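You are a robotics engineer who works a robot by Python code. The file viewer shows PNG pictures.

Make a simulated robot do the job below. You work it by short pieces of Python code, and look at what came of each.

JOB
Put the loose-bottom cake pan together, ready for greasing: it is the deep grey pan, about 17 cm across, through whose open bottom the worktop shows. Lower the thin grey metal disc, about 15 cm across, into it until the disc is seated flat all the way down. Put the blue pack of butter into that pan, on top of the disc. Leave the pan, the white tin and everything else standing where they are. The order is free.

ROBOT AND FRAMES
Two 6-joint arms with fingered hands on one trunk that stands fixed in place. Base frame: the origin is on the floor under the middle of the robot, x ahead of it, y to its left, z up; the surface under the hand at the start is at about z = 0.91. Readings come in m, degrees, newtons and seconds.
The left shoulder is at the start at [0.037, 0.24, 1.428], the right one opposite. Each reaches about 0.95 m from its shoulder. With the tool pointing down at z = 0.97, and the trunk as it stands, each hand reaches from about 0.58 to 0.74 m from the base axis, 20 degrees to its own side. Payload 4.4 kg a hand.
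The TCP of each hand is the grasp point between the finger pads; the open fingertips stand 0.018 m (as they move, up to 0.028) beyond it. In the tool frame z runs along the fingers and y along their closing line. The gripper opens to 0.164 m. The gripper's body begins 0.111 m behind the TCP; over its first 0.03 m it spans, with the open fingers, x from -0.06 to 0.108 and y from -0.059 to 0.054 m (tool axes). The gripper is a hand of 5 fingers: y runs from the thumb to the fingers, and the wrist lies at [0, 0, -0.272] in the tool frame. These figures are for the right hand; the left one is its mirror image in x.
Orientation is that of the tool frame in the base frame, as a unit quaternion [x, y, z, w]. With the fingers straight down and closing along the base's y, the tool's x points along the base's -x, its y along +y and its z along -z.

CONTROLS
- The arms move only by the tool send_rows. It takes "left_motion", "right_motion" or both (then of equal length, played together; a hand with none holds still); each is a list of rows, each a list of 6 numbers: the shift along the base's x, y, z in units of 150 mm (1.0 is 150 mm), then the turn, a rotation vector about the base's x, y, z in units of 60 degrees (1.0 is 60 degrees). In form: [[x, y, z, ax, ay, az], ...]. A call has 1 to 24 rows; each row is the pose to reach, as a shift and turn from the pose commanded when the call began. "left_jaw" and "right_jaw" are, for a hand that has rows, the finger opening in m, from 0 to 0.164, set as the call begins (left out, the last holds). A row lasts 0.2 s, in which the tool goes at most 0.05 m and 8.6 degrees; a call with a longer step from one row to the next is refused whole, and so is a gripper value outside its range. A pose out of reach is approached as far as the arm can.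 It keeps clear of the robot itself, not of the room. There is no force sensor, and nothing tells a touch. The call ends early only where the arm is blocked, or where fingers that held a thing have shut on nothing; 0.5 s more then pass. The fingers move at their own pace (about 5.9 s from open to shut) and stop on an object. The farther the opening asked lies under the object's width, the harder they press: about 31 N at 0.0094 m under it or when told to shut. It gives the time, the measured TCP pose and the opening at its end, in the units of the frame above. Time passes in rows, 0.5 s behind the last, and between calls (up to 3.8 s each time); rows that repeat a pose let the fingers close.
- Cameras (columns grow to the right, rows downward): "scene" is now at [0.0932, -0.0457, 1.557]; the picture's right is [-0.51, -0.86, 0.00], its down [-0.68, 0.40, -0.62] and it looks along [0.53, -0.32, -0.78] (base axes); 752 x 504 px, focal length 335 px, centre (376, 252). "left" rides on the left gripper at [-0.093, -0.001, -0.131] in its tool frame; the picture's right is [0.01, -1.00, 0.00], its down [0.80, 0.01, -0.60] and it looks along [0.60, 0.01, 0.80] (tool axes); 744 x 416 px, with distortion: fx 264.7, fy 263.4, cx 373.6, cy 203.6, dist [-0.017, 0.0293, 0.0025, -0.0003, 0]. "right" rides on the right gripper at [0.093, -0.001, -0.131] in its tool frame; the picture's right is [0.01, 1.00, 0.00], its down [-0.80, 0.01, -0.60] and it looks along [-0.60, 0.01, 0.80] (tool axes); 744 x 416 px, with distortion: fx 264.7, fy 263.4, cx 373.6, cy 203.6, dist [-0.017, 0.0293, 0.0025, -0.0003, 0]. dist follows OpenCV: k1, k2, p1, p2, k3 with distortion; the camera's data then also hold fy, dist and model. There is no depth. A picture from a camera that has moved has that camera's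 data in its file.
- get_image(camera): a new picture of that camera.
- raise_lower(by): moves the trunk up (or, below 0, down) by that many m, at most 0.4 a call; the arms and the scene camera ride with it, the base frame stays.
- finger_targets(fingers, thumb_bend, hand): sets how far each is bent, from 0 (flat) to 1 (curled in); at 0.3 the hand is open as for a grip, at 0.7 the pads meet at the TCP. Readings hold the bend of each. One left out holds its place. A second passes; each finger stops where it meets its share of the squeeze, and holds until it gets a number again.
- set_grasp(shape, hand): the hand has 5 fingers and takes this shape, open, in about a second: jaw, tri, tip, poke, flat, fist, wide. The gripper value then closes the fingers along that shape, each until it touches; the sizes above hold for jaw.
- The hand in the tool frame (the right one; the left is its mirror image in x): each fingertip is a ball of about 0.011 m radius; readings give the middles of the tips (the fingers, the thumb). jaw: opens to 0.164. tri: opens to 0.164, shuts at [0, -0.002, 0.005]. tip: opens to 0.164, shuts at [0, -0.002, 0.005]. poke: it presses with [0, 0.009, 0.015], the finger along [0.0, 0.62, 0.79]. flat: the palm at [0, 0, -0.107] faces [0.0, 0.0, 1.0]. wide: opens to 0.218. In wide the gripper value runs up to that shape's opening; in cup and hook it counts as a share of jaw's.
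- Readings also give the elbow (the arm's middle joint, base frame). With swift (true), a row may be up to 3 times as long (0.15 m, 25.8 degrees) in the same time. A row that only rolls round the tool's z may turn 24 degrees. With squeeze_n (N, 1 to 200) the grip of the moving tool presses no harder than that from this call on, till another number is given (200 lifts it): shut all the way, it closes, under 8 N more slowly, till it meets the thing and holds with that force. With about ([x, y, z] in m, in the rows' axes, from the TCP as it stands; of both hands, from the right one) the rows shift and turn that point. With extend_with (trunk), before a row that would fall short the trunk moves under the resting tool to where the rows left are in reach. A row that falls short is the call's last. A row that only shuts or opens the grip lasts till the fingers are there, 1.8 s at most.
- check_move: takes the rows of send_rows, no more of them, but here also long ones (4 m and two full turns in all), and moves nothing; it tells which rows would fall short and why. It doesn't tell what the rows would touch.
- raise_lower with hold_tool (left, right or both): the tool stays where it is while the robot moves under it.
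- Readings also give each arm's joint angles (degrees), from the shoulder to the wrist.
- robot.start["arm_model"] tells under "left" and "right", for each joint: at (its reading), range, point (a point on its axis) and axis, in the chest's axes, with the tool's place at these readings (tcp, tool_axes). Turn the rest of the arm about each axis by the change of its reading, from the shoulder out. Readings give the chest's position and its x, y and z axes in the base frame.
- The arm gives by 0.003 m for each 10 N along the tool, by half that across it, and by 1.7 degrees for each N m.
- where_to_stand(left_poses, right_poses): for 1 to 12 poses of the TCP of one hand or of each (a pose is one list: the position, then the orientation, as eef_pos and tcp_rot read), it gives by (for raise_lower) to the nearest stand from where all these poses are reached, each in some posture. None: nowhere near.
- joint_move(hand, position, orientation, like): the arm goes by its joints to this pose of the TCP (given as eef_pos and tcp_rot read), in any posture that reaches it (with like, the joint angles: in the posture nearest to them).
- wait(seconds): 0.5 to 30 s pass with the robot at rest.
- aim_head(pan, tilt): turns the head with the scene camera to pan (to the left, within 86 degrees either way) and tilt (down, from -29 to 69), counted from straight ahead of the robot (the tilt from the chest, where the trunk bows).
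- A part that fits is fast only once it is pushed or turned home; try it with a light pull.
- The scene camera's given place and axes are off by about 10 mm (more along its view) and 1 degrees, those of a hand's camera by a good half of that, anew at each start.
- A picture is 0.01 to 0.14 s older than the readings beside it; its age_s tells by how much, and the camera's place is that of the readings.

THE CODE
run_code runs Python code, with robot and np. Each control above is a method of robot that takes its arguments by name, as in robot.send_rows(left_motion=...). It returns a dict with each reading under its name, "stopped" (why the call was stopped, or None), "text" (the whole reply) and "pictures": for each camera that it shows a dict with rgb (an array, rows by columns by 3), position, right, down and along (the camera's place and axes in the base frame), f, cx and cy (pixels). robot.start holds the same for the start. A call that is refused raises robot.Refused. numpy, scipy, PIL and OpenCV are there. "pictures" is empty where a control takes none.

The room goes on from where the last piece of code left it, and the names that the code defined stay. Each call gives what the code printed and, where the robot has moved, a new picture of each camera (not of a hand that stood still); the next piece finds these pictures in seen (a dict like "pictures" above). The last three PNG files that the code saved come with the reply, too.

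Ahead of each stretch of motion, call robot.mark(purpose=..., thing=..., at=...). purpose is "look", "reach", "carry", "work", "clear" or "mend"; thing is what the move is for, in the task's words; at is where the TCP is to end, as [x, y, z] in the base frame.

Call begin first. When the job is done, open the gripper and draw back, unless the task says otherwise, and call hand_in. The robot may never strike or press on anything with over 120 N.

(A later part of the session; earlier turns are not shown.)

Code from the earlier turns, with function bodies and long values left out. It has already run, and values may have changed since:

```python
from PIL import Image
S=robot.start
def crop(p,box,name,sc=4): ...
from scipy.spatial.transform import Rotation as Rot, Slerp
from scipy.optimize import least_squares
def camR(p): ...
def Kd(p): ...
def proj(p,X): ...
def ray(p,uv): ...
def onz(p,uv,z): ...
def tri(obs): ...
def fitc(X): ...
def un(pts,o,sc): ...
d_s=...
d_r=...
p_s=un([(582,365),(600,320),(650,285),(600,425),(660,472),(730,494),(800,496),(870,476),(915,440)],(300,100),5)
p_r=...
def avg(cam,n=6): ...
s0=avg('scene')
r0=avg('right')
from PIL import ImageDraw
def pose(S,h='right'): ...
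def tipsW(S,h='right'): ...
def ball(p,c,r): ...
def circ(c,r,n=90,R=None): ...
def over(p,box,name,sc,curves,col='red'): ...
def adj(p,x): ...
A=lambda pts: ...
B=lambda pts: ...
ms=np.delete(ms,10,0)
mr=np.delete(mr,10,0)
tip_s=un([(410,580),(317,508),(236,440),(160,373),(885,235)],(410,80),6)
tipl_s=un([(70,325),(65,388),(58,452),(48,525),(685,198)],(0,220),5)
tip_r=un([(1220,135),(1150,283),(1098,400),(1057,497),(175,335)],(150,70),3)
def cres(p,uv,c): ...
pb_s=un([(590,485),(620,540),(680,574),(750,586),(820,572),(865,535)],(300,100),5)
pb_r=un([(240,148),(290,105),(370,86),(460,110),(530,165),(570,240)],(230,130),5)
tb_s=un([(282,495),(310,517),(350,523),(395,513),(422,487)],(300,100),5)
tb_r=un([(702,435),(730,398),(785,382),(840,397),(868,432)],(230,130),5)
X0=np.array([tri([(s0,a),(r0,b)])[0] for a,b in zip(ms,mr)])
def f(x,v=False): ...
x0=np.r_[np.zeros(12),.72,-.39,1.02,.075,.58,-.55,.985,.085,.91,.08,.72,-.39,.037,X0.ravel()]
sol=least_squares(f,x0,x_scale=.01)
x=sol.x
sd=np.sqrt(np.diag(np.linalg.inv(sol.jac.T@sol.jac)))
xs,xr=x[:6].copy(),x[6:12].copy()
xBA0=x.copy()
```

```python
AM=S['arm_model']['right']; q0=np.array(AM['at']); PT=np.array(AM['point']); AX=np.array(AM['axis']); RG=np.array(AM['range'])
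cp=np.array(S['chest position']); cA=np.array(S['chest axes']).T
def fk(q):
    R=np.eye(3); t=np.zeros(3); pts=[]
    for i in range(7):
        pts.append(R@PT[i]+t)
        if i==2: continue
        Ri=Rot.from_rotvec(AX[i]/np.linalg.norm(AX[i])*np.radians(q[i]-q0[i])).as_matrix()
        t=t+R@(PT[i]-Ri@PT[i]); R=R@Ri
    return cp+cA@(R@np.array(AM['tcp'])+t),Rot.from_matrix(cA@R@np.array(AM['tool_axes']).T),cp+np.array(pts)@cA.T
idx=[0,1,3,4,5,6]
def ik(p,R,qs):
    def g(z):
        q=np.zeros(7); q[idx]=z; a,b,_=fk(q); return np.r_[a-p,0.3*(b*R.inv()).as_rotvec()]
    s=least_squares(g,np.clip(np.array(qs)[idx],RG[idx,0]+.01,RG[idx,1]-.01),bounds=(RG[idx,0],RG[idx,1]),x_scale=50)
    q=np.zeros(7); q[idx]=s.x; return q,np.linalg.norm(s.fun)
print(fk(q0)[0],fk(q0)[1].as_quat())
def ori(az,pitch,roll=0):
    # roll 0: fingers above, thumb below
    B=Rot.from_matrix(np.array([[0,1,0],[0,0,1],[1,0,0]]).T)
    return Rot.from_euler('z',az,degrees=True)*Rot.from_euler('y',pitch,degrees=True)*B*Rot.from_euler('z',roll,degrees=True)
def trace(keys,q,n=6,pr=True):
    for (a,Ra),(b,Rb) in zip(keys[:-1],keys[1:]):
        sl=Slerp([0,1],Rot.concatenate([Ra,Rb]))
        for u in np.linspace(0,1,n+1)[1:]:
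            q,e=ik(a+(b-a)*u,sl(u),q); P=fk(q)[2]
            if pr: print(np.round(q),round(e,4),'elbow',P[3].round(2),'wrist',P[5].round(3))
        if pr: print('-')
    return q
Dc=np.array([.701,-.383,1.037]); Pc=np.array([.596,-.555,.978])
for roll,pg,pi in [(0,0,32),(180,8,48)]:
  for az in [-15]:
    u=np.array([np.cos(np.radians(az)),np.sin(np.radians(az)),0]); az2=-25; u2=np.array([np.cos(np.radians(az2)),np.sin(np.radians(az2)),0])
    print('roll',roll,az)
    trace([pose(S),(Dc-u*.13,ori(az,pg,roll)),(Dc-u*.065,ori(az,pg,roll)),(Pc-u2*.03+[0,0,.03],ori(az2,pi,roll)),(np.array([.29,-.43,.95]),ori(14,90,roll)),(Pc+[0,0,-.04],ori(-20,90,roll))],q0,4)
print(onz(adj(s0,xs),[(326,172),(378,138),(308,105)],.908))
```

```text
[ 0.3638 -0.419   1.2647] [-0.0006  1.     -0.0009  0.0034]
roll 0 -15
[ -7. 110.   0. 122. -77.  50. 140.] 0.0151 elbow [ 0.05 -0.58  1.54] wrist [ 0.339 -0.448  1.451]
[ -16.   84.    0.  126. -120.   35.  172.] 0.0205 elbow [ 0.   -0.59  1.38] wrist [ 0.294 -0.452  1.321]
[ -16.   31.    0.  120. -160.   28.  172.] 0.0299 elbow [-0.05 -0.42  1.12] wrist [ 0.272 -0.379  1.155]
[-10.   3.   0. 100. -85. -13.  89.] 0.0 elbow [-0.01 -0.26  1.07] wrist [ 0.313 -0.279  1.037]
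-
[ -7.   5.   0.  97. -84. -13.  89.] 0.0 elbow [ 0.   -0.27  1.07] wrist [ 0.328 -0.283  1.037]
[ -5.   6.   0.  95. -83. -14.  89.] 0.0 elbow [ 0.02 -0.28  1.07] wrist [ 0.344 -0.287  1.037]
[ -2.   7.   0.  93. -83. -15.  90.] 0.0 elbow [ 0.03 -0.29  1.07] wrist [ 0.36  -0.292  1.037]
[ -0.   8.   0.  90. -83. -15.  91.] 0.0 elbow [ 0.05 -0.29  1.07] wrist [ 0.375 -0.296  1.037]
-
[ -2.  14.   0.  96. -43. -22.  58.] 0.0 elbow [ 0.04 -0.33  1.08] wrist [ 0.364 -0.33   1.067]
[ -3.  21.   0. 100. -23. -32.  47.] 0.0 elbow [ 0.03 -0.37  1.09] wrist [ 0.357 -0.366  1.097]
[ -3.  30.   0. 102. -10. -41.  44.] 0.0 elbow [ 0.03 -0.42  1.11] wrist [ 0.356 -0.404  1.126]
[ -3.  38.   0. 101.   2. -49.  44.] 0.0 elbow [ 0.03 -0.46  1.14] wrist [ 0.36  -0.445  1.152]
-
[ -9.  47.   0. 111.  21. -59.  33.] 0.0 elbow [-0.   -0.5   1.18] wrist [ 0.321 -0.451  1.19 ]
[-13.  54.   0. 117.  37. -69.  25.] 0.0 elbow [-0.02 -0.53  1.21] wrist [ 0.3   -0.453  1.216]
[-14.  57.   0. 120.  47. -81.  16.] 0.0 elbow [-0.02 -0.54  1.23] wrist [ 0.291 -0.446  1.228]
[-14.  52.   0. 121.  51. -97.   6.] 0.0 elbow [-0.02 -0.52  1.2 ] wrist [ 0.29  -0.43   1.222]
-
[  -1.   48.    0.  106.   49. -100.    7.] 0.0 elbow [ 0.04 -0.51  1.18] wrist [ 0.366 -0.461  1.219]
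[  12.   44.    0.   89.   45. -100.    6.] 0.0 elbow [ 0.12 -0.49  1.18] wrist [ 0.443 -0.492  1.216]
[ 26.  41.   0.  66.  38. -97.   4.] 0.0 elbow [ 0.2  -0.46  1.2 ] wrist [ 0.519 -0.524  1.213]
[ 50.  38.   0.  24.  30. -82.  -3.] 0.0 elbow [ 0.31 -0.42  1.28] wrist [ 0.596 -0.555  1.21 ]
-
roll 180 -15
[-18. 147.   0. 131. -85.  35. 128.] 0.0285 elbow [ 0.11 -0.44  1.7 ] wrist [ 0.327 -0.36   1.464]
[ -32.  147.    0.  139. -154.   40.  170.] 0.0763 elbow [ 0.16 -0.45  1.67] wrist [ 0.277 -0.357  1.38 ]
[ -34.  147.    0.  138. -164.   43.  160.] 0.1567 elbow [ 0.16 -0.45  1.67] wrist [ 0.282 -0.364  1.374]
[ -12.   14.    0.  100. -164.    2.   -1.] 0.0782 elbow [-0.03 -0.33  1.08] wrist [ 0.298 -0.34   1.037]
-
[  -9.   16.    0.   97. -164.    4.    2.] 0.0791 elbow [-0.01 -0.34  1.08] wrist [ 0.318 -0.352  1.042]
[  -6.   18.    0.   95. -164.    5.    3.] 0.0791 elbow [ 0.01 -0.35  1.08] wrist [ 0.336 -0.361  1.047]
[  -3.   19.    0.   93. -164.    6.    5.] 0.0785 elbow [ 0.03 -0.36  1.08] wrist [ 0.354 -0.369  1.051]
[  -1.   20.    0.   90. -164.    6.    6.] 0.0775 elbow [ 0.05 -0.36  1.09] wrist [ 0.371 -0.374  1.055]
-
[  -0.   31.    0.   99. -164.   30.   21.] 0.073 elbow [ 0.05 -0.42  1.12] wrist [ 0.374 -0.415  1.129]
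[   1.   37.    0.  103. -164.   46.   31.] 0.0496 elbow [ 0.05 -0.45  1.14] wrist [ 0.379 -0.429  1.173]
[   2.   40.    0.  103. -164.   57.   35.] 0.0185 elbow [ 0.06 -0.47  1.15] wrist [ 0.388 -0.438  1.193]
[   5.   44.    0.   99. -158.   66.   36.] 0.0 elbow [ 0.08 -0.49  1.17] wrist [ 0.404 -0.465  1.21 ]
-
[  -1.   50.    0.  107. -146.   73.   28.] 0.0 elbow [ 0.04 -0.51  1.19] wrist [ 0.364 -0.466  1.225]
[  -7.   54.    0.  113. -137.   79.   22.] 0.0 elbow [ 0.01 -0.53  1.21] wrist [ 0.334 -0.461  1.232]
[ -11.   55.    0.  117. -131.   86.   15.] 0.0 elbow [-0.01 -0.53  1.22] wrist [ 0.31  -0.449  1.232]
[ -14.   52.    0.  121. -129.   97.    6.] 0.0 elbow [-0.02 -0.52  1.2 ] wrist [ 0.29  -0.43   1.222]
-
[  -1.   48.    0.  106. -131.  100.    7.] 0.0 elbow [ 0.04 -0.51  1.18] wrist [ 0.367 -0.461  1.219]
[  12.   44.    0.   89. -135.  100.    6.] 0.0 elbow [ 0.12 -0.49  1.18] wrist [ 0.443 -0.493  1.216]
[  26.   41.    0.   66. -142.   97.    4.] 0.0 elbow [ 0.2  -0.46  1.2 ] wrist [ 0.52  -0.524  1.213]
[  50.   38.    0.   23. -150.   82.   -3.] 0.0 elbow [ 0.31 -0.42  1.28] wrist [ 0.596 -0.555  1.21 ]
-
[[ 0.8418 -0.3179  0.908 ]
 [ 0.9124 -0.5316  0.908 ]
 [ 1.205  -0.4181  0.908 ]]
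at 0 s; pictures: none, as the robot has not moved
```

```python
def U(az): return np.array([np.cos(np.radians(az)),np.sin(np.radians(az)),0])
for az in [5,0,-5,-10,-15,-20,-25]:
    for d in (.13,.065):
        q,e=ik(Dc-U(az)*d,ori(az,0),[0,8,0,90,-83,-15,91]); print(az,d,q.round(),round(e,4),fk(q)[2][3].round(2))
def rows_from(poses,start):
    t,R=start; return [list(np.r_[(p-t)/.15,np.degrees((r*R.inv()).as_rotvec())/60]) for p,r in poses]
def steps(poses,start):
    L=[start]+list(poses)
    return max(np.linalg.norm(a[0]-b[0]) for a,b in zip(L[:-1],L[1:])),max(np.degrees((a[1]*b[1].inv()).magnitude()) for a,b in zip(L[:-1],L[1:]))
az=-18
qp,e=ik(Dc-U(az)*.125+[0,0,.012],ori(az,8),[0,8,0,90,-83,-15,91]); print(qp)
for u in np.linspace(0,1,13):
    q=q0+(qp-q0)*u; p,R,P=fk(q); print(round(u,2),q.round(),p.round(3),'z',R.apply([0,0,1]).round(2),'y',R.apply([0,1,0]).round(2),'wrist',P[5].round(2))
```

```text
5 0.13 [-11.  26.   0.  94. -18.   9.  44.] 0.0 [-0.02 -0.4   1.1 ]
5 0.065 [ -1.  24.   0.  85. -29.   9.  53.] 0.0 [ 0.04 -0.39  1.1 ]
0 0.13 [ -11.   20.    0.   98. -152.   -3.  172.] 0.0059 [-0.03 -0.36  1.09]
0 0.065 [-1. 20.  0. 88.  1.  4. 19.] 0.0 [ 0.04 -0.37  1.09]
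-5 0.13 [ -11.   15.    0.   99. -103.   -5.  118.] 0.0 [-0.02 -0.33  1.08]
-5 0.065 [  -1.   16.    0.   89. -101.   -5.  117.] 0.0 [ 0.04 -0.34  1.08]
-10 0.13 [-11.   9.   0. 100. -85.  -8.  94.] 0.0 [-0.02 -0.3   1.07]
-10 0.065 [ -1.  12.   0.  90. -84. -10.  96.] 0.0 [ 0.04 -0.32  1.07]
-15 0.13 [-10.   3.   0. 100. -85. -13.  89.] 0.0 [-0.01 -0.26  1.07]
-15 0.065 [ -0.   8.   0.  90. -83. -15.  91.] 0.0 [ 0.05 -0.29  1.07]
-20 0.13 [ -8.  -2.   0.  99. -90. -17.  89.] 0.0 [-0.   -0.23  1.07]
-20 0.065 [  1.   4.   0.  89. -86. -20.  90.] 0.0 [ 0.06 -0.27  1.07]
-25 0.13 [ -6.  -7.   0.  96. -96. -22.  90.] 0.0 [ 0.01 -0.2   1.07]
-25 0.065 [  3.   1.   0.  87. -89. -26.  90.] 0.0 [ 0.07 -0.25  1.07]
[ -7.9953   0.947    0.     106.912  -42.0844 -23.4071  43.0304]
0.0 [ -8. 135.   0. 118. -51.  63. 109.] [ 0.364 -0.419  1.265] z [ 0.01 -0.   -1.  ] y [-0.  1. -0.] wrist [ 0.36 -0.42  1.54]
0.08 [ -8. 124.   0. 117. -51.  56. 104.] [ 0.398 -0.388  1.243] z [ 0.14  0.23 -0.96] y [-0.06  0.97  0.23] wrist [ 0.36 -0.45  1.51]
0.17 [ -8. 113.   0. 116. -50.  49.  98.] [ 0.432 -0.359  1.234] z [ 0.29  0.43 -0.86] y [-0.12  0.9   0.42] wrist [ 0.35 -0.48  1.47]
0.25 [ -8. 102.   0. 115. -49.  42.  93.] [ 0.466 -0.338  1.234] z [ 0.43  0.58 -0.7 ] y [-0.18  0.81  0.56] wrist [ 0.35 -0.5   1.42]
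0.33 [ -8.  90.   0. 114. -48.  34.  87.] [ 0.498 -0.327  1.239] z [ 0.56  0.65 -0.5 ] y [-0.23  0.71  0.67] wrist [ 0.34 -0.5   1.38]
0.42 [ -8.  79.   0. 113. -48.  27.  82.] [ 0.527 -0.326  1.245] z [ 0.69  0.66 -0.3 ] y [-0.26  0.62  0.74] wrist [ 0.34 -0.51  1.33]
0.5 [ -8.  68.   0. 112. -47.  20.  76.] [ 0.551 -0.335  1.245] z [ 0.8   0.59 -0.12] y [-0.28  0.54  0.8 ] wrist [ 0.33 -0.5   1.28]
0.58 [ -8.  57.   0. 111. -46.  13.  71.] [ 0.571 -0.349  1.238] z [0.88 0.47 0.02] y [-0.27  0.46  0.84] wrist [ 0.33 -0.48  1.23]
0.67 [ -8.  46.   0. 110. -45.   6.  65.] [ 0.584 -0.365  1.219] z [0.95 0.3  0.11] y [-0.23  0.39  0.89] wrist [ 0.33 -0.45  1.19]
0.75 [ -8.  34.   0. 110. -44.  -2.  60.] [ 0.592 -0.378  1.189] z [0.98 0.12 0.14] y [-0.17  0.31  0.93] wrist [ 0.32 -0.41  1.15]
0.83 [ -8.  23.   0. 109. -44.  -9.  54.] [ 0.594 -0.382  1.148] z [ 0.99 -0.06  0.1 ] y [-0.09  0.21  0.97] wrist [ 0.32 -0.37  1.12]
0.92 [ -8.  12.   0. 108. -43. -16.  49.] [ 0.59  -0.372  1.1  ] z [ 0.98 -0.2   0.01] y [0.01 0.1  1.  ] wrist [ 0.32 -0.32  1.1 ]
1.0 [ -8.   1.   0. 107. -42. -23.  43.] [ 0.582 -0.344  1.049] z [ 0.94 -0.31 -0.14] y [ 0.13 -0.04  0.99] wrist [ 0.33 -0.26  1.09]
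at 0 s; pictures: none, as the robot has not moved
```

```python
az=-18
pre=Dc-U(az)*.135+[0,0,.003]; Rg=ori(az,0)
qp,e=ik(pre,Rg,[0,8,0,90,-83,-15,91]); print(qp,pre)
off=pose(S)[0]-fk(q0)[0]
for u in np.linspace(0,1,11):
    q=q0+(qp-q0)*u; p,R,P=fk(q); print(round(u,2),q.round(),p.round(3),'z',R.apply([0,0,1]).round(2),'y',R.apply([0,1,0]).round(2),'wrist',P[5].round(2))
us=np.array([.02,.06,.11,.16,.21,.26,.31,.36,.40,.42])
seg=[(fk(q0+(qp-q0)*u)[0]+off*(1-u),fk(q0+(qp-q0)*u)[1]) for u in us]
print(steps(seg,pose(S)))
r=robot.check_move(right_motion=rows_from(seg,pose(S))); print(r['text'])
r=robot.where_to_stand(right_poses=[list(np.r_[pre,Rg.as_quat()]),list(np.r_[Dc-U(az)*.06,Rg.as_quat()]),list(np.r_[Pc+[-.03,0,.03],ori(-5,30).as_quat()]),list(np.r_[.29,-.43,.94,ori(14,90).as_quat()]),list(np.r_[Pc+[0,0,-.04],ori(0,90).as_quat()])]); print(r['text'])
```

```text
[ -9.8885  -0.389    0.     100.3921 -86.864  -15.0373  86.6124] [ 0.5726 -0.3413  1.04  ]
0.0 [ -8. 135.   0. 118. -51.  63. 109.] [ 0.364 -0.419  1.265] z [ 0.01 -0.   -1.  ] y [-0.  1. -0.] wrist [ 0.36 -0.42  1.54]
0.1 [ -8. 122.   0. 116. -55.  56. 107.] [ 0.409 -0.403  1.237] z [ 0.18  0.21 -0.96] y [-0.02  0.98  0.21] wrist [ 0.36 -0.46  1.5 ]
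0.2 [ -8. 108.   0. 114. -59.  48. 105.] [ 0.452 -0.388  1.217] z [ 0.36  0.39 -0.85] y [-0.04  0.92  0.4 ] wrist [ 0.35 -0.49  1.45]
0.3 [ -8.  94.   0. 112. -62.  40. 102.] [ 0.491 -0.378  1.204] z [ 0.52  0.5  -0.69] y [-0.06  0.83  0.56] wrist [ 0.35 -0.51  1.39]
0.4 [ -9.  81.   0. 111. -66.  32. 100.] [ 0.525 -0.373  1.193] z [ 0.68  0.54 -0.5 ] y [-0.08  0.72  0.69] wrist [ 0.34 -0.52  1.33]
0.5 [ -9.  67.   0. 109. -69.  24.  98.] [ 0.552 -0.374  1.18 ] z [ 0.8   0.51 -0.31] y [-0.09  0.61  0.79] wrist [ 0.33 -0.51  1.26]
0.6 [ -9.  54.   0. 107. -73.  16.  96.] [ 0.572 -0.377  1.163] z [ 0.9   0.41 -0.14] y [-0.1   0.5   0.86] wrist [ 0.33 -0.49  1.2 ]
0.7 [ -9.  40.   0. 106. -76.   8.  93.] [ 0.583 -0.38   1.139] z [ 0.97  0.26 -0.01] y [-0.09  0.38  0.92] wrist [ 0.32 -0.45  1.14]
0.8 [ -9.  27.   0. 104. -80.   1.  91.] [ 0.587 -0.377  1.109] z [1.   0.07 0.05] y [-0.07  0.26  0.96] wrist [ 0.32 -0.4   1.09]
0.9 [-10.  13.   0. 102. -83.  -7.  89.] [ 0.583 -0.365  1.075] z [ 0.99 -0.13  0.06] y [-0.04  0.13  0.99] wrist [ 0.31 -0.33  1.06]
1.0 [-10.  -0.   0. 100. -87. -15.  87.] [ 0.573 -0.341  1.04 ] z [ 0.95 -0.31 -0.  ] y [0. 0. 1.] wrist [ 0.31 -0.26  1.04]
(np.float64(0.02621860903851475), np.float64(7.967213585191432))
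every row is in reach
right fingertips at the last pose, as now bent (base frame): [[0.499, -0.285, 1.23], [0.52, -0.298, 1.246], [0.54, -0.311, 1.261], [0.56, -0.325, 1.276], [0.543, -0.439, 1.121]]
by: None
at 0 s; pictures: scene
```

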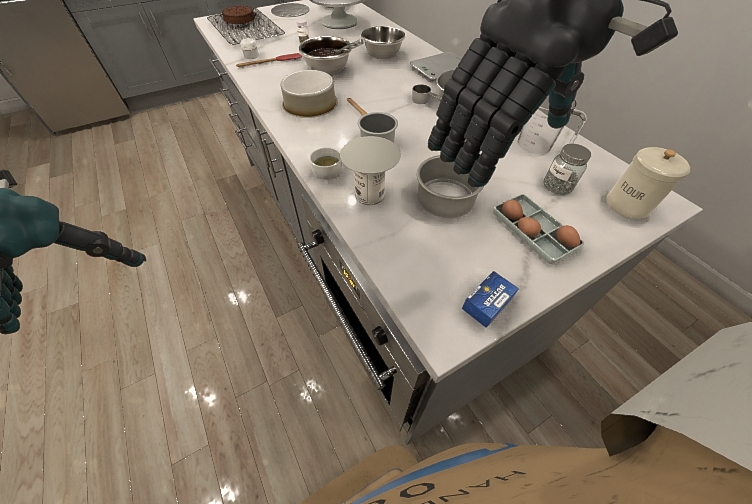

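```python
def wts(p,R): return robot.where_to_stand(right_poses=[[float(v) for v in np.r_[p,R.as_quat()]]])['text']
for a in [5,0,-5,-10,-14,-18]:
    print(a,[wts(Dc-U(a)*d,ori(a,0)) for d in (.135,.10,.06)])
print(wts(Pc+[-.03,0,.03],ori(-5,30)),wts([.29,-.43,.94],ori(14,90)),wts(Pc+[0,0,-.04],ori(0,90)))
```

```text
5 ['by: 0.0', 'by: 0.0', 'by: 0.0']
0 ['by: 0.0', 'by: 0.0', 'by: 0.0']
-5 ['by: 0.0', 'by: 0.0', 'by: 0.0']
-10 ['by: 0.0', 'by: 0.0', 'by: 0.0']
-14 ['by: 0.0', 'by: 0.0', 'by: 0.0']
-18 ['by: 0.0', 'by: 0.0', 'by: 0.0']
by: 0.0 by: 0.0 by: None
at 0 s; pictures: scene
```

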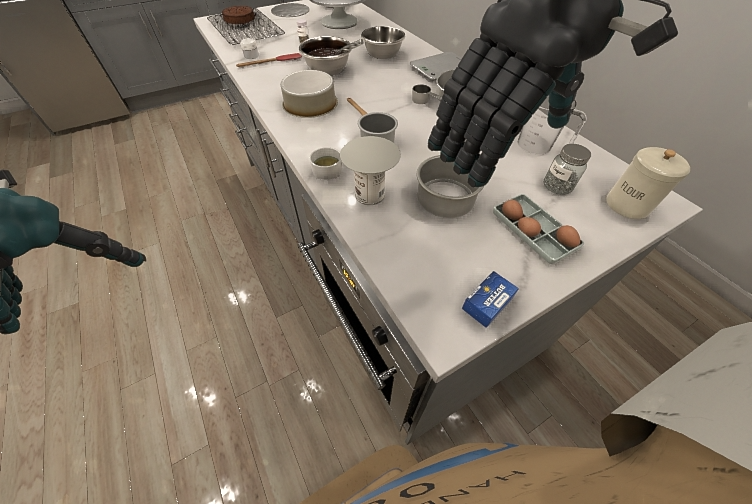

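```python
for a in [-30,0]:
    for pt in [88,86,84,82,80,75]:
        q,e=ik(Pc+[0,0,-.04],ori(a,pt),[50,38,0,30,30,-82,0]); print(a,pt,wts(Pc+[0,0,-.04],ori(a,pt)),q.round())
print(wts(Pc+[-.015,.008,-.04],ori(-30,90)))
```

```text
-30 88 by: -0.2 [ 45.  38.   0.  33.  31. -84.  10.]
-30 86 by: -0.2 [ 42.  38.   0.  39.  32. -84.  12.]
-30 84 by: -0.2 [ 39.  39.   0.  44.  32. -84.  14.]
-30 82 by: -0.2 [ 36.  39.   0.  49.  32. -84.  16.]
-30 80 by: -0.2 [ 34.  39.   0.  53.  32. -83.  17.]
-30 75 by: -0.2 [ 29.  39.   0.  61.  31. -80.  21.]
0 88 by: -0.2 [ 45.  39.   0.  32.  32. -83. -21.]
0 86 by: -0.2 [ 42.  39.   0.  38.  34. -84. -19.]
0 84 by: -0.2 [ 39.  40.   0.  42.  36. -83. -18.]
0 82 by: -0.2 [ 37.  40.   0.  46.  37. -82. -17.]
0 80 by: -0.2 [ 34.  41.   0.  50.  39. -81. -16.]
0 75 by: -0.2 [ 29.  42.   0.  57.  42. -78. -13.]
by: -0.2
at 0 s; pictures: scene
```

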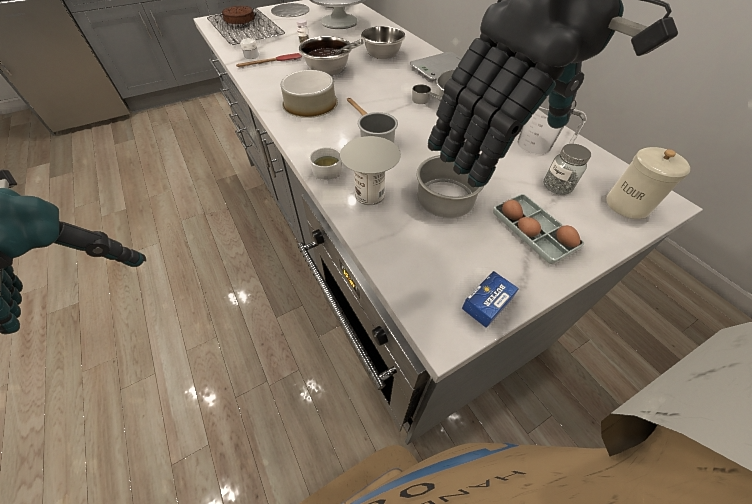

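```python
def chk(poses,start=None):
    try: return robot.check_move(right_motion=rows_from(poses,start or pose(S)))['text']
    except robot.Refused as e: return 'REFUSED '+str(e)
R0=pose(S)[1]
print(chk([(Pc+[0,0,.1],R0),(Pc+[0,0,-.04],R0)]))
print(chk([(Pc+[-.1,0,.1],R0),(Pc+[0,0,.04],R0),(Pc+[0,0,-.04],R0)]))
full=[(fk(q0+(qp-q0)*u)[0]+off*(1-u),fk(q0+(qp-q0)*u)[1]) for u in np.linspace(0,1,13)[1:]]
print(chk(full))
for pt in (90,84,78):
  print(pt,chk(full+[(Dc-U(az)*.06,Rg),(Pc+[-.03,0,.14],ori(-5,30)),(Pc+[-.03,0,.03],ori(-5,30)),(np.array([.29,-.43,1.04]),ori(14,90)),(np.array([.29,-.43,.94]),ori(14,90)),(Pc+[-.01,0,.05],ori(-20,pt-5)),(Pc+[-.01,0,-.04],ori(-20,pt))]))
```

```text
right hand would fall short: row 1, 2 (row 1: joint 2 at its end (1 is at the shoulder); short by 0.262 m and 0.0 degrees; another posture of the arm reaches the last pose; with extend_with the robot looks for a place from which the rows are in reach)
right fingertips at the last pose, as now bent (base frame): [[0.549, -0.463, 0.933], [0.578, -0.463, 0.933], [0.606, -0.463, 0.933], [0.635, -0.463, 0.933], [0.592, -0.652, 0.936]]
right hand would fall short: row 1, 2, 3 (row 1: joint 2 at its end (1 is at the shoulder); short by 0.163 m and 0.0 degrees; another posture of the arm reaches the last pose; with extend_with the robot looks for a place from which the rows are in reach)
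right fingertips at the last pose, as now bent (base frame): [[0.549, -0.463, 0.933], [0.578, -0.463, 0.933], [0.606, -0.463, 0.933], [0.635, -0.463, 0.933], [0.592, -0.652, 0.936]]
right hand would fall short: row 6, 7, 8, 9, 10, 11, 12 (row 6: joint 2 at its end (1 is at the shoulder); short by 0.012 m and 6.0 degrees; another posture of the arm reaches the last pose; with extend_with the robot looks for a place from which the rows are in reach)
right fingertips at the last pose, as now bent (base frame): [[0.589, -0.303, 1.135], [0.58, -0.331, 1.135], [0.571, -0.358, 1.135], [0.562, -0.385, 1.135], [0.572, -0.343, 0.946]]
90 right hand would fall short: row 6, 7, 8, 9, 10, 11, 12, 13, 14, 15, 16, 17, 18, 19 (row 6: joint 2 at its end (1 is at the shoulder); short by 0.012 m and 6.0 degrees; another posture of the arm reaches the last pose; with extend_with the robot looks for a place from which the rows are in reach)
right fingertips at the last pose, as now bent (base frame): [[0.684, -0.547, 0.933], [0.674, -0.574, 0.933], [0.665, -0.601, 0.933], [0.655, -0.628, 0.933], [0.492, -0.523, 0.936]]
84 right hand would fall short: row 6, 7, 8, 9, 10, 11, 12, 13, 14, 15, 16, 17, 18, 19 (row 6: joint 2 at its end (1 is at the shoulder); short by 0.012 m and 6.0 degrees; another posture of the arm reaches the last pose; with extend_with the robot looks for a place from which the rows are in reach)
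right fingertips at the last pose, as now bent (base frame): [[0.684, -0.547, 0.943], [0.675, -0.575, 0.943], [0.665, -0.601, 0.943], [0.655, -0.628, 0.943], [0.493, -0.523, 0.926]]
78 right hand would fall short: row 6, 7, 8, 9, 10, 11, 12, 13, 14, 15, 16, 17, 18, 19 (row 6: joint 2 at its end (1 is at the shoulder); short by 0.012 m and 6.0 degrees; another posture of the arm reaches the last pose; with extend_with the robot looks for a place from which the rows are in reach)
right fingertips at the last pose, as now bent (base frame): [[0.684, -0.547, 0.952], [0.674, -0.574, 0.953], [0.664, -0.601, 0.953], [0.654, -0.628, 0.953], [0.495, -0.524, 0.917]]
at 0 s; pictures: scene
```

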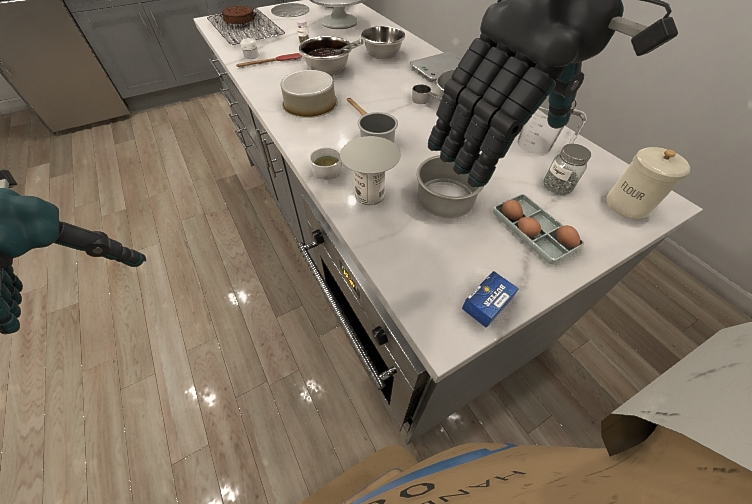

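```python
def cam_at(p,R,base=None):
    b=adj(r0,xr); t0,R0=pose(S); D=R*R0.inv(); q=dict(b)
    q['position']=p+D.apply(b['position']-t0)
    for k in ('right','down','along'): q[k]=D.apply(b[k])
    if base is not None: q['rgb']=base['rgb']
    return q
cands=[(np.array([.535,-.37,1.085]),ori(-10,22)),(np.array([.535,-.37,1.085]),ori(-14,22,15)),(np.array([.52,-.38,1.09]),ori(-10,30,10))]
for i,(p,R) in enumerate(cands):
    q,e=ik(p,R,[-10,30,0,110,0,-40,20]); print(q.round(),e)
    for u in np.linspace(0,1,7)[1:]:
        a,b,P=fk(q0+(q-q0)*u); print('  ',a.round(3),'thumb',(a+b.apply([0,-.097,0])).round(3),'wrist',P[5].round(2))
    over(cam_at(p,R),(0,0,744,416),'abc'[i]+'.png',1,[circ(Dc,.073),circ(Pc,.086),circ([Pc[0],Pc[1],.908],.07)])
```

```text
[-11.  21.   0. 125.  -2. -48.  25.] 2.4541521715927133e-09
   [ 0.425 -0.325  1.245] thumb [ 0.44  -0.409  1.2  ] wrist [ 0.35 -0.46  1.47]
   [ 0.489 -0.281  1.279] thumb [ 0.515 -0.345  1.211] wrist [ 0.33 -0.47  1.4 ]
   [ 0.541 -0.305  1.31 ] thumb [ 0.569 -0.353  1.23 ] wrist [ 0.32 -0.46  1.32]
   [ 0.568 -0.366  1.287] thumb [ 0.585 -0.401  1.198] wrist [ 0.31 -0.43  1.26]
   [ 0.565 -0.403  1.2  ] thumb [ 0.559 -0.42   1.105] wrist [ 0.29 -0.38  1.22]
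   [ 0.535 -0.37   1.085] thumb [ 0.499 -0.364  0.995] wrist [ 0.29 -0.33  1.19]
[-10.  16.   0. 126.  -8. -51.  40.] 1.3124592909047934e-08
   [ 0.428 -0.325  1.244] thumb [ 0.439 -0.41   1.198] wrist [ 0.35 -0.46  1.47]
   [ 0.493 -0.282  1.28 ] thumb [ 0.514 -0.343  1.207] wrist [ 0.33 -0.47  1.39]
   [ 0.544 -0.307  1.312] thumb [ 0.568 -0.346  1.227] wrist [ 0.32 -0.46  1.32]
   [ 0.57  -0.368  1.289] thumb [ 0.586 -0.388  1.196] wrist [ 0.31 -0.42  1.26]
   [ 0.566 -0.406  1.202] thumb [ 0.563 -0.402  1.105] wrist [ 0.3  -0.37  1.21]
   [ 0.535 -0.37   1.085] thumb [ 0.507 -0.337  0.998] wrist [ 0.29 -0.31  1.19]
[ -9.  29.   0. 129.   5. -61.  38.] 1.750876333960998e-13
   [ 0.431 -0.318  1.253] thumb [ 0.442 -0.403  1.207] wrist [ 0.35 -0.45  1.48]
   [ 0.498 -0.277  1.298] thumb [ 0.519 -0.339  1.226] wrist [ 0.33 -0.46  1.41]
   [ 0.551 -0.311  1.334] thumb [ 0.572 -0.352  1.249] wrist [ 0.32 -0.45  1.35]
   [ 0.575 -0.38   1.307] thumb [ 0.583 -0.403  1.213] wrist [ 0.31 -0.43  1.29]
   [ 0.564 -0.419  1.211] thumb [ 0.549 -0.418  1.115] wrist [ 0.3  -0.39  1.25]
   [ 0.52 -0.38  1.09] thumb [ 0.476 -0.355  1.007] wrist [ 0.29 -0.34  1.23]
at 0 s; pictures: a.png, b.png, c.png
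```

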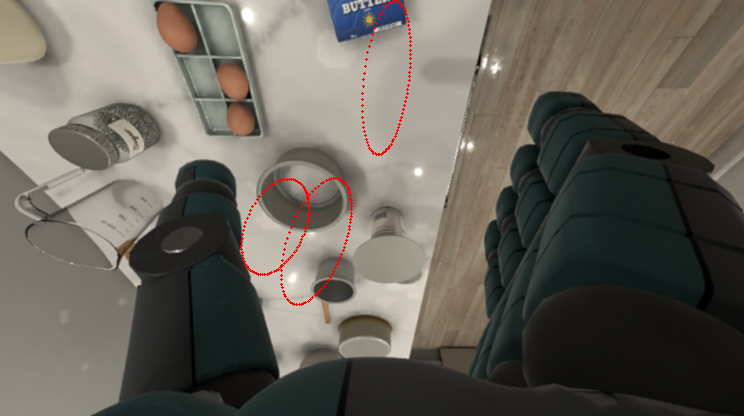

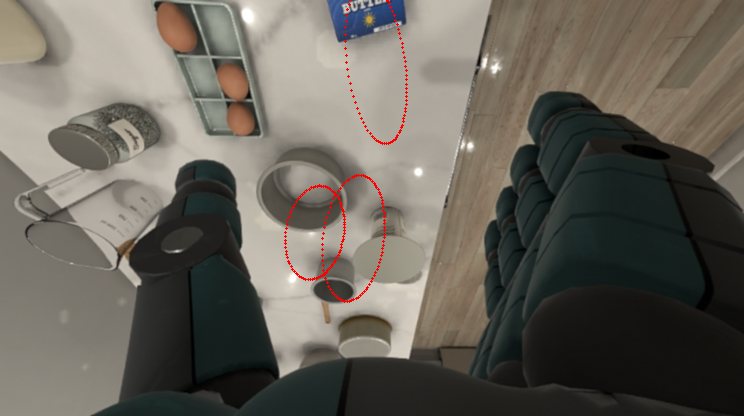

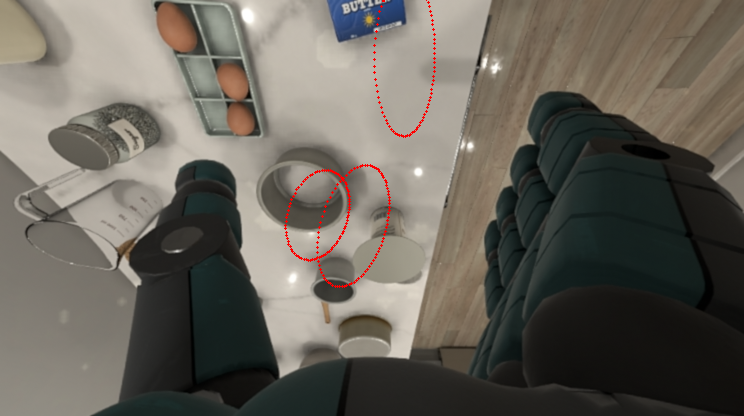

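```python
p1=np.array([.54,-.36,1.085]); R1=ori(-13,19,5)
q1,e=ik(p1,R1,[-10,21,0,125,0,-48,25]); print(q1)
robot.mark(purpose='reach',thing='thin grey metal disc',at=[float(v) for v in Dc-U(az)*.064])
r=robot.joint_move(hand='right',position=[float(v) for v in p1],orientation=[float(v) for v in R1.as_quat()],like=[float(v) for v in q1])
print(r['text']); S1=r
s1=avg('scene'); r1=avg('right')
print(s1['position'],s1['along'],r1['position'])
```

```text
[-11.0878  12.5529   0.     124.2186  -9.9317 -45.0525  28.0452]
time: 6.0
left_eef_pos: [0.6529, 0.2418, 1.029]
left_tcp_rot: [0.0, 1.0, 0.001, -0.002]
left_gripper_width: 0.1638
left_shape: jaw
left_bend: [0.3, 0.3]
left_fingertips: [[-0.0433, 0.0927, 0.0058], [-0.014, 0.0931, 0.0059], [0.0144, 0.0919, 0.0063], [0.043, 0.093, 0.0061], [0.0003, -0.0968, 0.0033]]
left_joint angles: [50.7, 13.7, 0.0, 59.4, 15.7, -108.4, 98.0]
left_elbow: [0.3278, 0.2794, 1.2306]
right_eef_pos: [0.5409, -0.3604, 1.0865]
right_tcp_rot: [0.656, 0.48, 0.383, 0.439]
right_gripper_width: 0.1638
right_shape: jaw
right_bend: [0.3, 0.3]
right_fingertips: [[0.0429, 0.0926, 0.0072], [0.0137, 0.0929, 0.0068], [-0.0141, 0.093, 0.0073], [-0.0432, 0.0932, 0.0075], [0.0001, -0.0966, 0.0034]]
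right_joint angles: [-12.3, 12.9, 0.0, 125.5, -9.7, -44.6, 28.0]
right_elbow: [-0.0276, -0.3226, 1.0776]
trunk travel left (down, up): [-0.672, 0.07]
chest position: [0.0077, -0.0004, 1.4187]
chest axes: [[1.0, 0.0, -0.0067], [0.0, 1.0, 0.0005], [0.0067, -0.0005, 1.0]]
head pan, tilt: [-30.5, 51.3]
[ 0.0925 -0.0441  1.5567] [ 0.5346 -0.3175 -0.7832] [ 0.4409 -0.2435  1.1343]
at 6 s; pictures: scene, right
```

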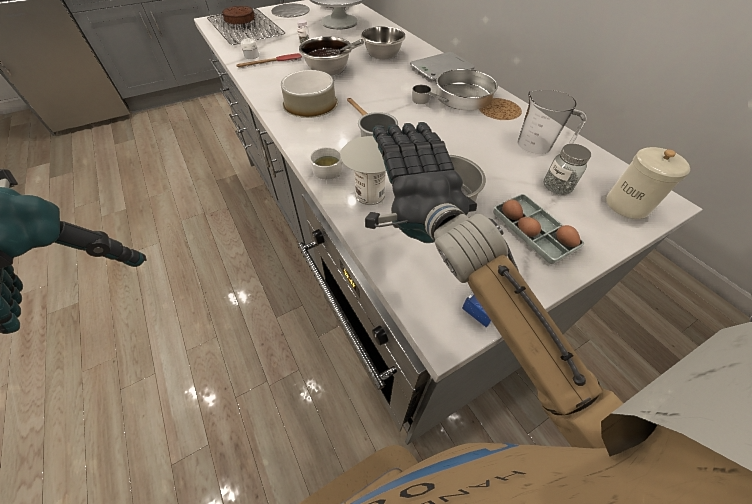

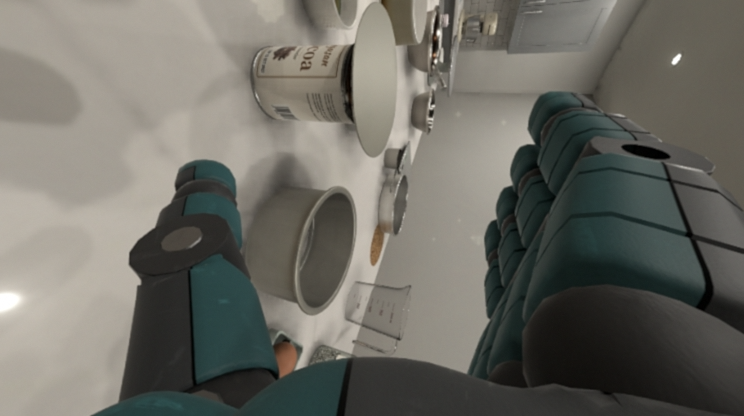

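```python
x=xBA0
cv=[circ(x[12:15],x[15]),circ(x[16:19],x[19]),circ([x[16],x[17],x[20]],x[21]),circ([x[22],x[23],x[20]],x[24])]
over(adj(r1,xr),(235,0,420,165),'a.png',6,cv)
over(adj(r1,xr),(225,170,385,330),'b.png',6,cv)
over(adj(s1,xs),(330,100,510,250),'c.png',6,cv+[ball(s1,c,.011) for c in tipsW(S1)])
for SS,rr in((S,r0),(S1,r1)):
    t,R=pose(SS); print(R.inv().apply(rr['position']-t),R.inv().apply(rr['along']),R.inv().apply(rr['right']))
```

```text
[ 0.0952 -0.0022 -0.1305] [-0.5983  0.0065  0.8012] [ 0.0107  0.9999 -0.0002]
[ 0.0922 -0.0022 -0.1321] [-0.6002  0.0063  0.7998] [0.0123 1.     0.0015]
at 6 s; pictures: a.png, b.png, c.png
```

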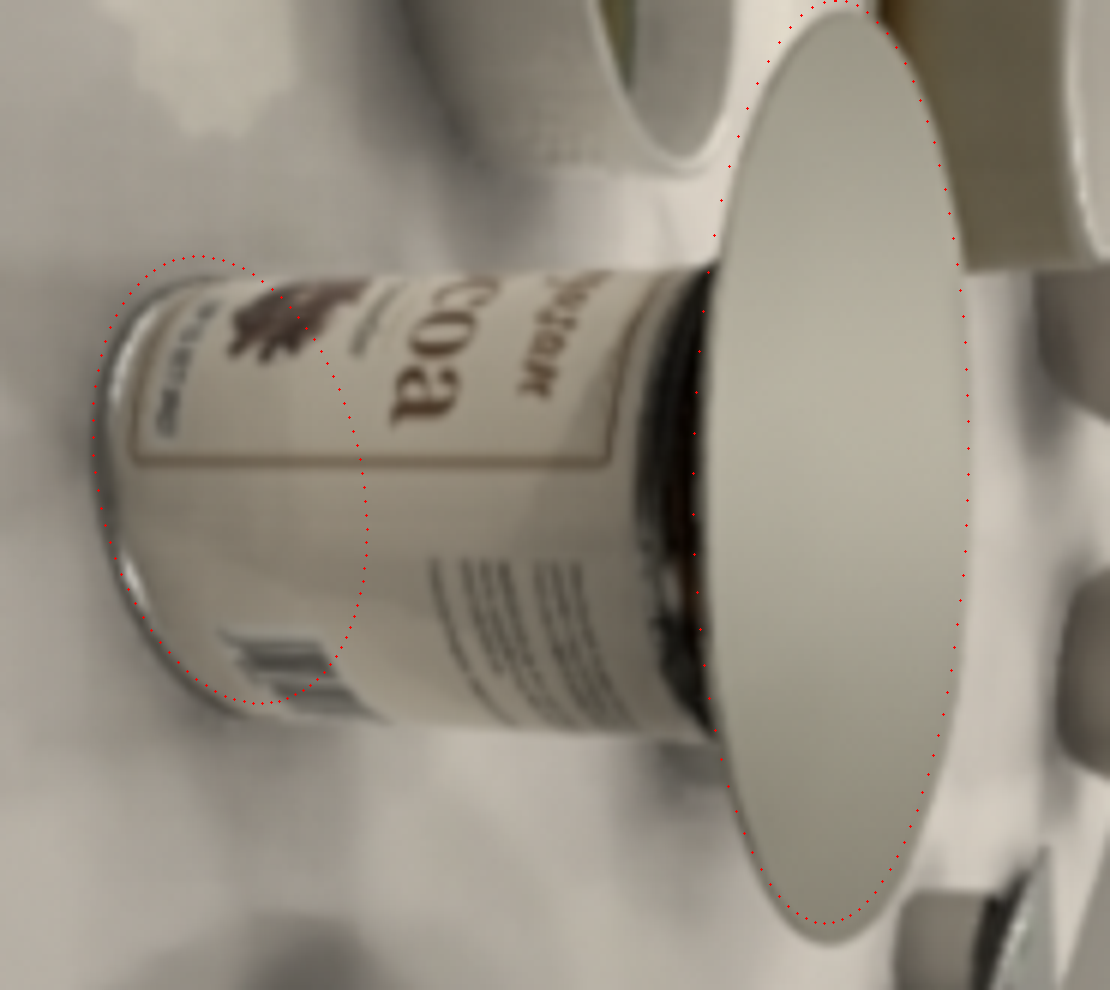

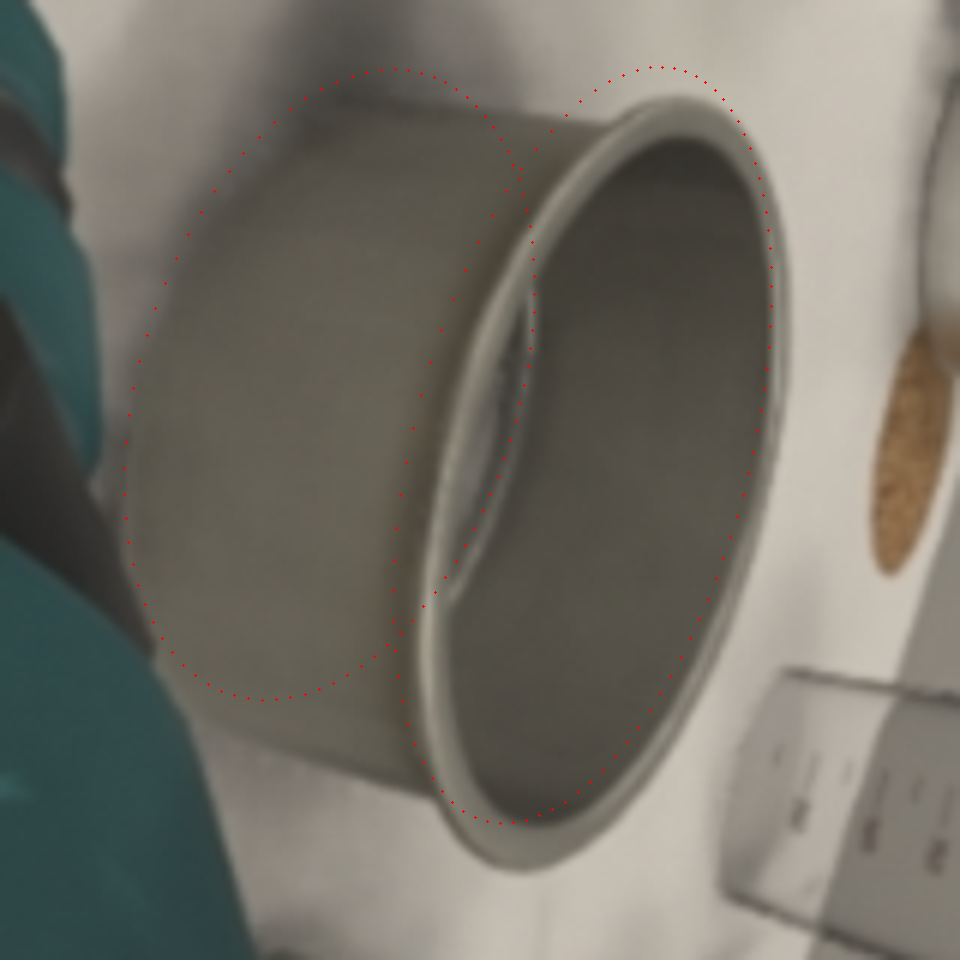

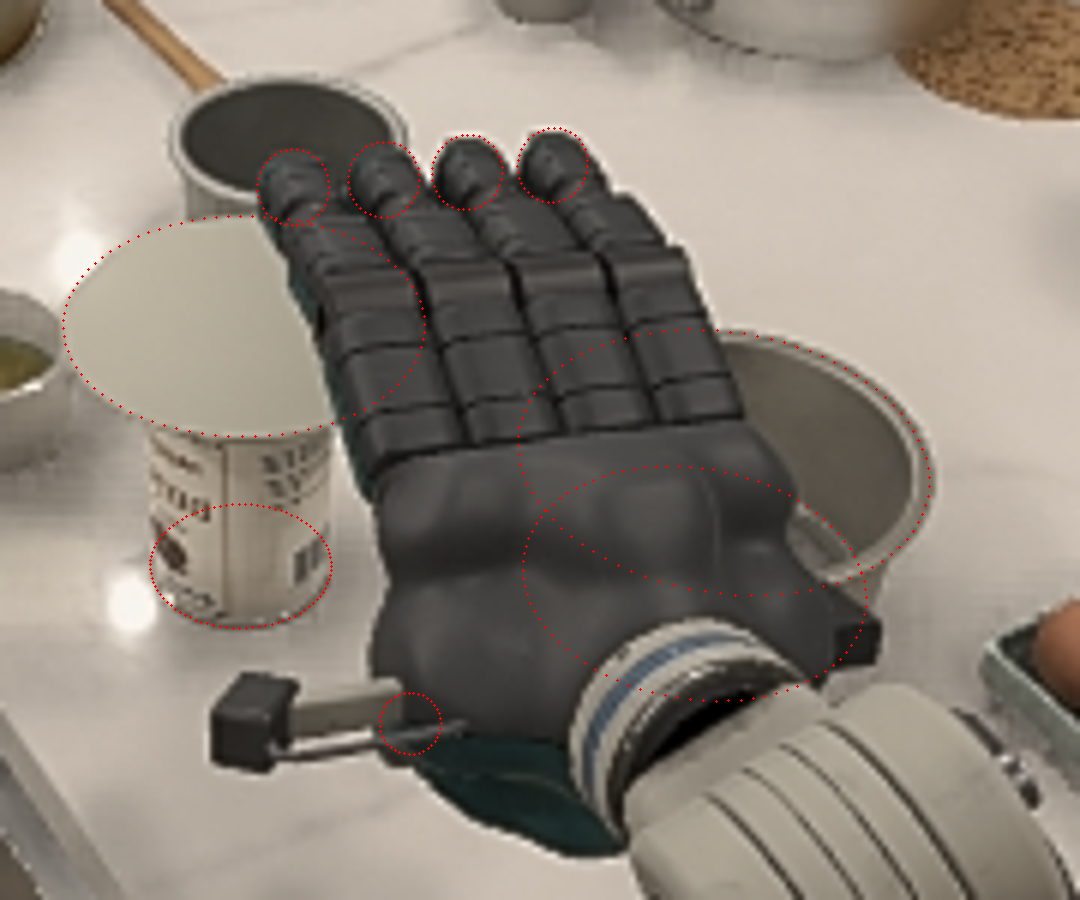

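```python
TT=np.linspace(0,2*np.pi,360,endpoint=False)
def rres(p,uv,c,rad,offs=0.,R=None):
    # signed ray-to-circle distance (outside +) minus offs, in pixels
    v=ray(p,uv); o=p['position']-np.array(c)
    if R is not None: v=R.inv().apply(v); o=R.inv().apply(o)
    C=np.c_[np.cos(TT),np.sin(TT),0*TT]*rad-o
    d2=(C**2).sum(1)[None]-(v@C.T)**2; t=TT[d2.argmin(1)]
    for k in range(2):
        X=np.c_[np.cos(t),np.sin(t),0*t]*rad-o; T=np.c_[-np.sin(t),np.cos(t),0*t]*rad
        e=X-v*(X*v).sum(1)[:,None]; Tp=T-v*(T*v).sum(1)[:,None]
        t=t-np.clip((e*Tp).sum(1)/np.maximum((Tp*Tp).sum(1)-(e*(X+o)).sum(1),1e-6),-.01,.01)
    X=np.c_[np.cos(t),np.sin(t),0*t]*rad-o; T=np.c_[-np.sin(t),np.cos(t),0*t]
    n=np.cross(v,T); n/=np.linalg.norm(n,axis=1)[:,None]; n*=np.sign(o[2])
    return (-(X*n).sum(1)-offs)/np.linalg.norm(X,axis=1)*p['f']
d_r1=un([(845,9),(790,45),(745,150),(715,300),(705,470),(712,680),(745,845),(785,920),(830,944),(880,910),(930,800),(960,660),(973,470),(965,280),(940,150),(895,45)],(235,0),6)
tb_r1=un([(200,277),(135,310),(100,380),(93,450),(108,560),(160,655),(230,715)],(235,0),6)
tt_r1=un([(700,270),(660,345),(640,450),(643,560),(665,675),(705,730)],(235,0),6)
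p_r1=un([(680,95),(610,124),(530,220),(470,345),(430,500),(417,650),(435,790),(475,853),(525,873),(590,845),(680,740),(750,590),(785,440),(792,320),(775,190),(735,118)],(225,170),6)
pi_r1=un([(680,139),(610,172),(535,270),(480,410),(452,560),(450,680),(478,790),(535,826),(600,795),(680,690),(740,540),(770,380),(765,250),(735,170)],(225,170),6)
pb_r1=un([(300,130),(215,225),(155,350),(128,480),(140,610),(200,712)],(225,170),6)
pi_r=un([(156,310),(180,238),(240,190),(330,174),(430,197),(515,260),(564,350),(542,425),(480,475),(400,494),(300,475),(198,403)],(230,130),5)
pi_s=un([(598,368),(615,325),(665,293),(615,418),(670,461),(735,482),(800,484),(865,464)],(300,100),5)
tip_s1=un([(294,185),(385,179),(470,173),(555,167)],(330,100),6)
# label points seen from several views
lab=[[('r1',un([(135,462)],(235,0),6)[0]),('s1',un([(228,612)],(330,100),6)[0])]]
V={'s0':s0,'r0':r0,'s1':s1,'r1':r1}
names=['xs']*6+['xr']*6
def unpack(x):
    d={};i=0
    for k,n in LAY: d[k]=x[i:i+n]; i+=n
    return d
def cams(d): return {k:adj(adj(V[k],d['xs'] if k[0]=='s' else d['xr']),d[k]) for k in V}
init=dict(xs=xs,xr=xr,D=xBA0[12:16],P=np.array([.596,-.56,.98,.083,.003]),zb=np.array([.906,.078]),T=np.array([.704,-.382,.041,1.022]),X=xBA0[25:])
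extra=[]
def F(x,v=False):
    d=unpack(x); c=cams(d); D,P,(zt,rb),T=d['D'],d['P'],d['zb'],d['T']; X=d['X'].reshape(-1,3)
    o={'ps':d['xs']/[.01,.01,.03,.017,.017,.017],'pr':d['xr']/[.006,.006,.012,.01,.01,.01],'zt':np.array([(zt-.91)/.005])}
    for k in V: o['n'+k]=d[k]/[.001,.001,.001,.0015,.0015,.0015]
    o['ms']=(proj(c['s0'],X)-ms).ravel()/.6; o['mr']=(proj(c['r0'],X)-mr).ravel()/.6
    o['t0']=(proj(c['s0'],tipsW(S))-tip_s).ravel()/2; o['tl']=(proj(c['s0'],tipsW(S,'left'))-tipl_s).ravel()/2.5
    o['tr']=(proj(c['r0'],tipsW(S))-tip_r).ravel()/5; o['tr1']=(proj(c['r1'],tipsW(S1))-tip_r).ravel()/5; o['t1']=(proj(c['s1'],tipsW(S1))-tip_s1).ravel()/1.5
    for k,uv in (('s0',d_s),('r0',d_r),('r1',d_r1)): o['d'+k]=rres(c[k],uv,D[:3],D[3]-.0007,.0007)/.4
    for k,uv in (('s0',p_s),('r0',p_r),('r1',p_r1)): o['p'+k]=rres(c[k],uv,P[:3],P[3],P[4])/.4
    for k,uv in (('s0',pi_s),('r0',pi_r),('r1',pi_r1)): o['pi'+k]=rres(c[k],uv,P[:3],P[3],-P[4])/.4
    for k,uv in (('s0',pb_s),('r0',pb_r),('r1',pb_r1)): o['pb'+k]=rres(c[k],uv,np.r_[P[:2],zt],rb)/.7
    for k,uv in (('s0',tb_s),('r0',tb_r),('r1',tb_r1)): o['tb'+k]=rres(c[k],uv,np.r_[T[:2],zt],T[2])/.7
    o['tt']=rres(c['r1'],tt_r1,np.r_[T[:2],T[3]],T[2])/1
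    for g in extra: o.update(g(d,c))
    if v: print({k:round(float(np.sqrt(np.mean(a**2))),1) for k,a in o.items()})
    return np.concatenate(list(o.values()))
def solve():
    global LAY,init,C
    for k in V: init.setdefault(k,np.zeros(6))
    LAY=[(k,len(a)) for k,a in init.items()]
    so=least_squares(F,np.concatenate(list(init.values())),x_scale=.01,diff_step=None,max_nfev=30); F(so.x,True)
    init=unpack(so.x); sd=unpack(np.sqrt(np.diag(np.linalg.pinv(so.jac.T@so.jac)))); C=cams(init)
    for k in init:
        if k!='X' and k not in V: print(k,init[k],'+-',sd[k])
solve(); print(init['X'].reshape(-1,3)[-3:])
```

```text
Traceback (most recent call last):
  File "code15", line 60, in <module>
    solve(); print(init['X'].reshape(-1,3)[-3:])
    ~~~~~^^
  File "code15", line 56, in solve
    so=least_squares(F,np.concatenate(list(init.values())),x_scale=.01,diff_step=None,max_nfev=30); F(so.x,True)
  File "code15", line 42, in F
    o['tr']=(proj(c['r0'],tipsW(S))-tip_r).ravel()/5; o['tr1']=(proj(c['r1'],tipsW(S1))-tip_r).ravel()/5; o['t1']=(proj(c['s1'],tipsW(S1))-tip_s1).ravel()/1.5
                                                                                                                   ~~~~~~~~~~~~~~~~~~~~~~~^~~~~~~
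ValueError: operands could not be broadcast together with shapes (5,2) (4,2)
at 6 s; pictures: none, as the robot has not moved
```

```python
def F(x,v=False):
    d=unpack(x); c=cams(d); D,P,(zt,rb),T=d['D'],d['P'],d['zb'],d['T']; X=d['X'].reshape(-1,3)
    o={'ps':d['xs']/[.01,.01,.03,.017,.017,.017],'pr':d['xr']/[.006,.006,.012,.01,.01,.01],'zt':np.array([(zt-.91)/.005])}
    for k in V: o['n'+k]=d[k]/[.001,.001,.001,.0015,.0015,.0015]
    o['ms']=(proj(c['s0'],X)-ms).ravel()/.6; o['mr']=(proj(c['r0'],X)-mr).ravel()/.6
    o['t0']=(proj(c['s0'],tipsW(S))-tip_s).ravel()/2; o['tl']=(proj(c['s0'],tipsW(S,'left'))-tipl_s).ravel()/2.5
    o['tr']=(proj(c['r0'],tipsW(S))-tip_r).ravel()/5; o['tr1']=(proj(c['r1'],tipsW(S1))-tip_r).ravel()/5; o['t1']=(proj(c['s1'],tipsW(S1)[:4])-tip_s1).ravel()/1.5
    for k,uv in (('s0',d_s),('r0',d_r),('r1',d_r1)): o['d'+k]=rres(c[k],uv,D[:3],D[3]-.0007,.0007)/.4
    for k,uv in (('s0',p_s),('r0',p_r),('r1',p_r1)): o['p'+k]=rres(c[k],uv,P[:3],P[3],P[4])/.4
    for k,uv in (('s0',pi_s),('r0',pi_r),('r1',pi_r1)): o['pi'+k]=rres(c[k],uv,P[:3],P[3],-P[4])/.4
    for k,uv in (('s0',pb_s),('r0',pb_r),('r1',pb_r1)): o['pb'+k]=rres(c[k],uv,np.r_[P[:2],zt],rb)/.7
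    for k,uv in (('s0',tb_s),('r0',tb_r),('r1',tb_r1)): o['tb'+k]=rres(c[k],uv,np.r_[T[:2],zt],T[2])/.7
    o['tt']=rres(c['r1'],tt_r1,np.r_[T[:2],T[3]],T[2])/1
    for g in extra: o.update(g(d,c))
    if v: print({k:round(float(np.sqrt(np.mean(a**2))),1) for k,a in o.items()})
    return np.concatenate(list(o.values()))
solve(); print(init['X'].reshape(-1,3)[-3:])
def enh(p,box,name,sc,lo=40,hi=200):
    a=np.clip((p['rgb'].astype(float)-lo)/(hi-lo)*255,0,255).astype(np.uint8); crop(a,box,name,sc)
P=init['P']; zt=init['zb'][0]
over(C['r0'],(250,140,355,240),'a.png',10,[circ([P[0],P[1],zt+.002],r_,60) for r_ in (.066,.076)])
over(C['s0'],(410,150,490,222),'b.png',13,[circ([P[0],P[1],zt+.002],r_,60) for r_ in (.066,.076)])
enh(r1,(280,190,340,290),'c.png',10,50,150)
```

```text
{'ps': 0.7, 'pr': 0.8, 'zt': 0.2, 'ns0': 0.1, 'nr0': 0.9, 'ns1': 0.1, 'nr1': 0.8, 'ms': 0.5, 'mr': 0.3, 't0': 0.4, 'tl': 0.5, 'tr': 0.7, 'tr1': 0.3, 't1': 0.2, 'ds0': 0.8, 'dr0': 1.2, 'dr1': 0.9, 'ps0': 1.1, 'pr0': 1.2, 'pr1': 1.5, 'pis0': 1.0, 'pir0': 1.3, 'pir1': 1.4, 'pbs0': 0.6, 'pbr0': 0.9, 'pbr1': 0.7, 'tbs0': 0.3, 'tbr0': 0.2, 'tbr1': 0.3, 'tt': 0.4}
xs [-0.0049  0.0062  0.0358 -0.0091  0.0032 -0.0101] +- [0.0022 0.0023 0.0018 0.0032 0.0029 0.0026]
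xr [ 0.0015  0.0021  0.006  -0.0163  0.0051 -0.0042] +- [0.0011 0.0012 0.0012 0.0027 0.0019 0.0021]
D [ 0.6986 -0.3814  1.0403  0.0717] +- [0.0015 0.0009 0.0012 0.0003]
P [ 0.5894 -0.55    0.9842  0.0807  0.0034] +- [0.0011 0.0014 0.0013 0.0003 0.0001]
zb [0.9111 0.0741] +- [0.0018 0.0007]
T [ 0.6993 -0.38    0.0397  1.0159] +- [0.002  0.0011 0.0007 0.0014]
[[ 0.3031 -0.4256  0.9499]
 [ 0.3303 -0.4683  0.9513]
 [ 0.3065 -0.3748  0.9532]]
at 6 s; pictures: a.png, b.png, c.png
```

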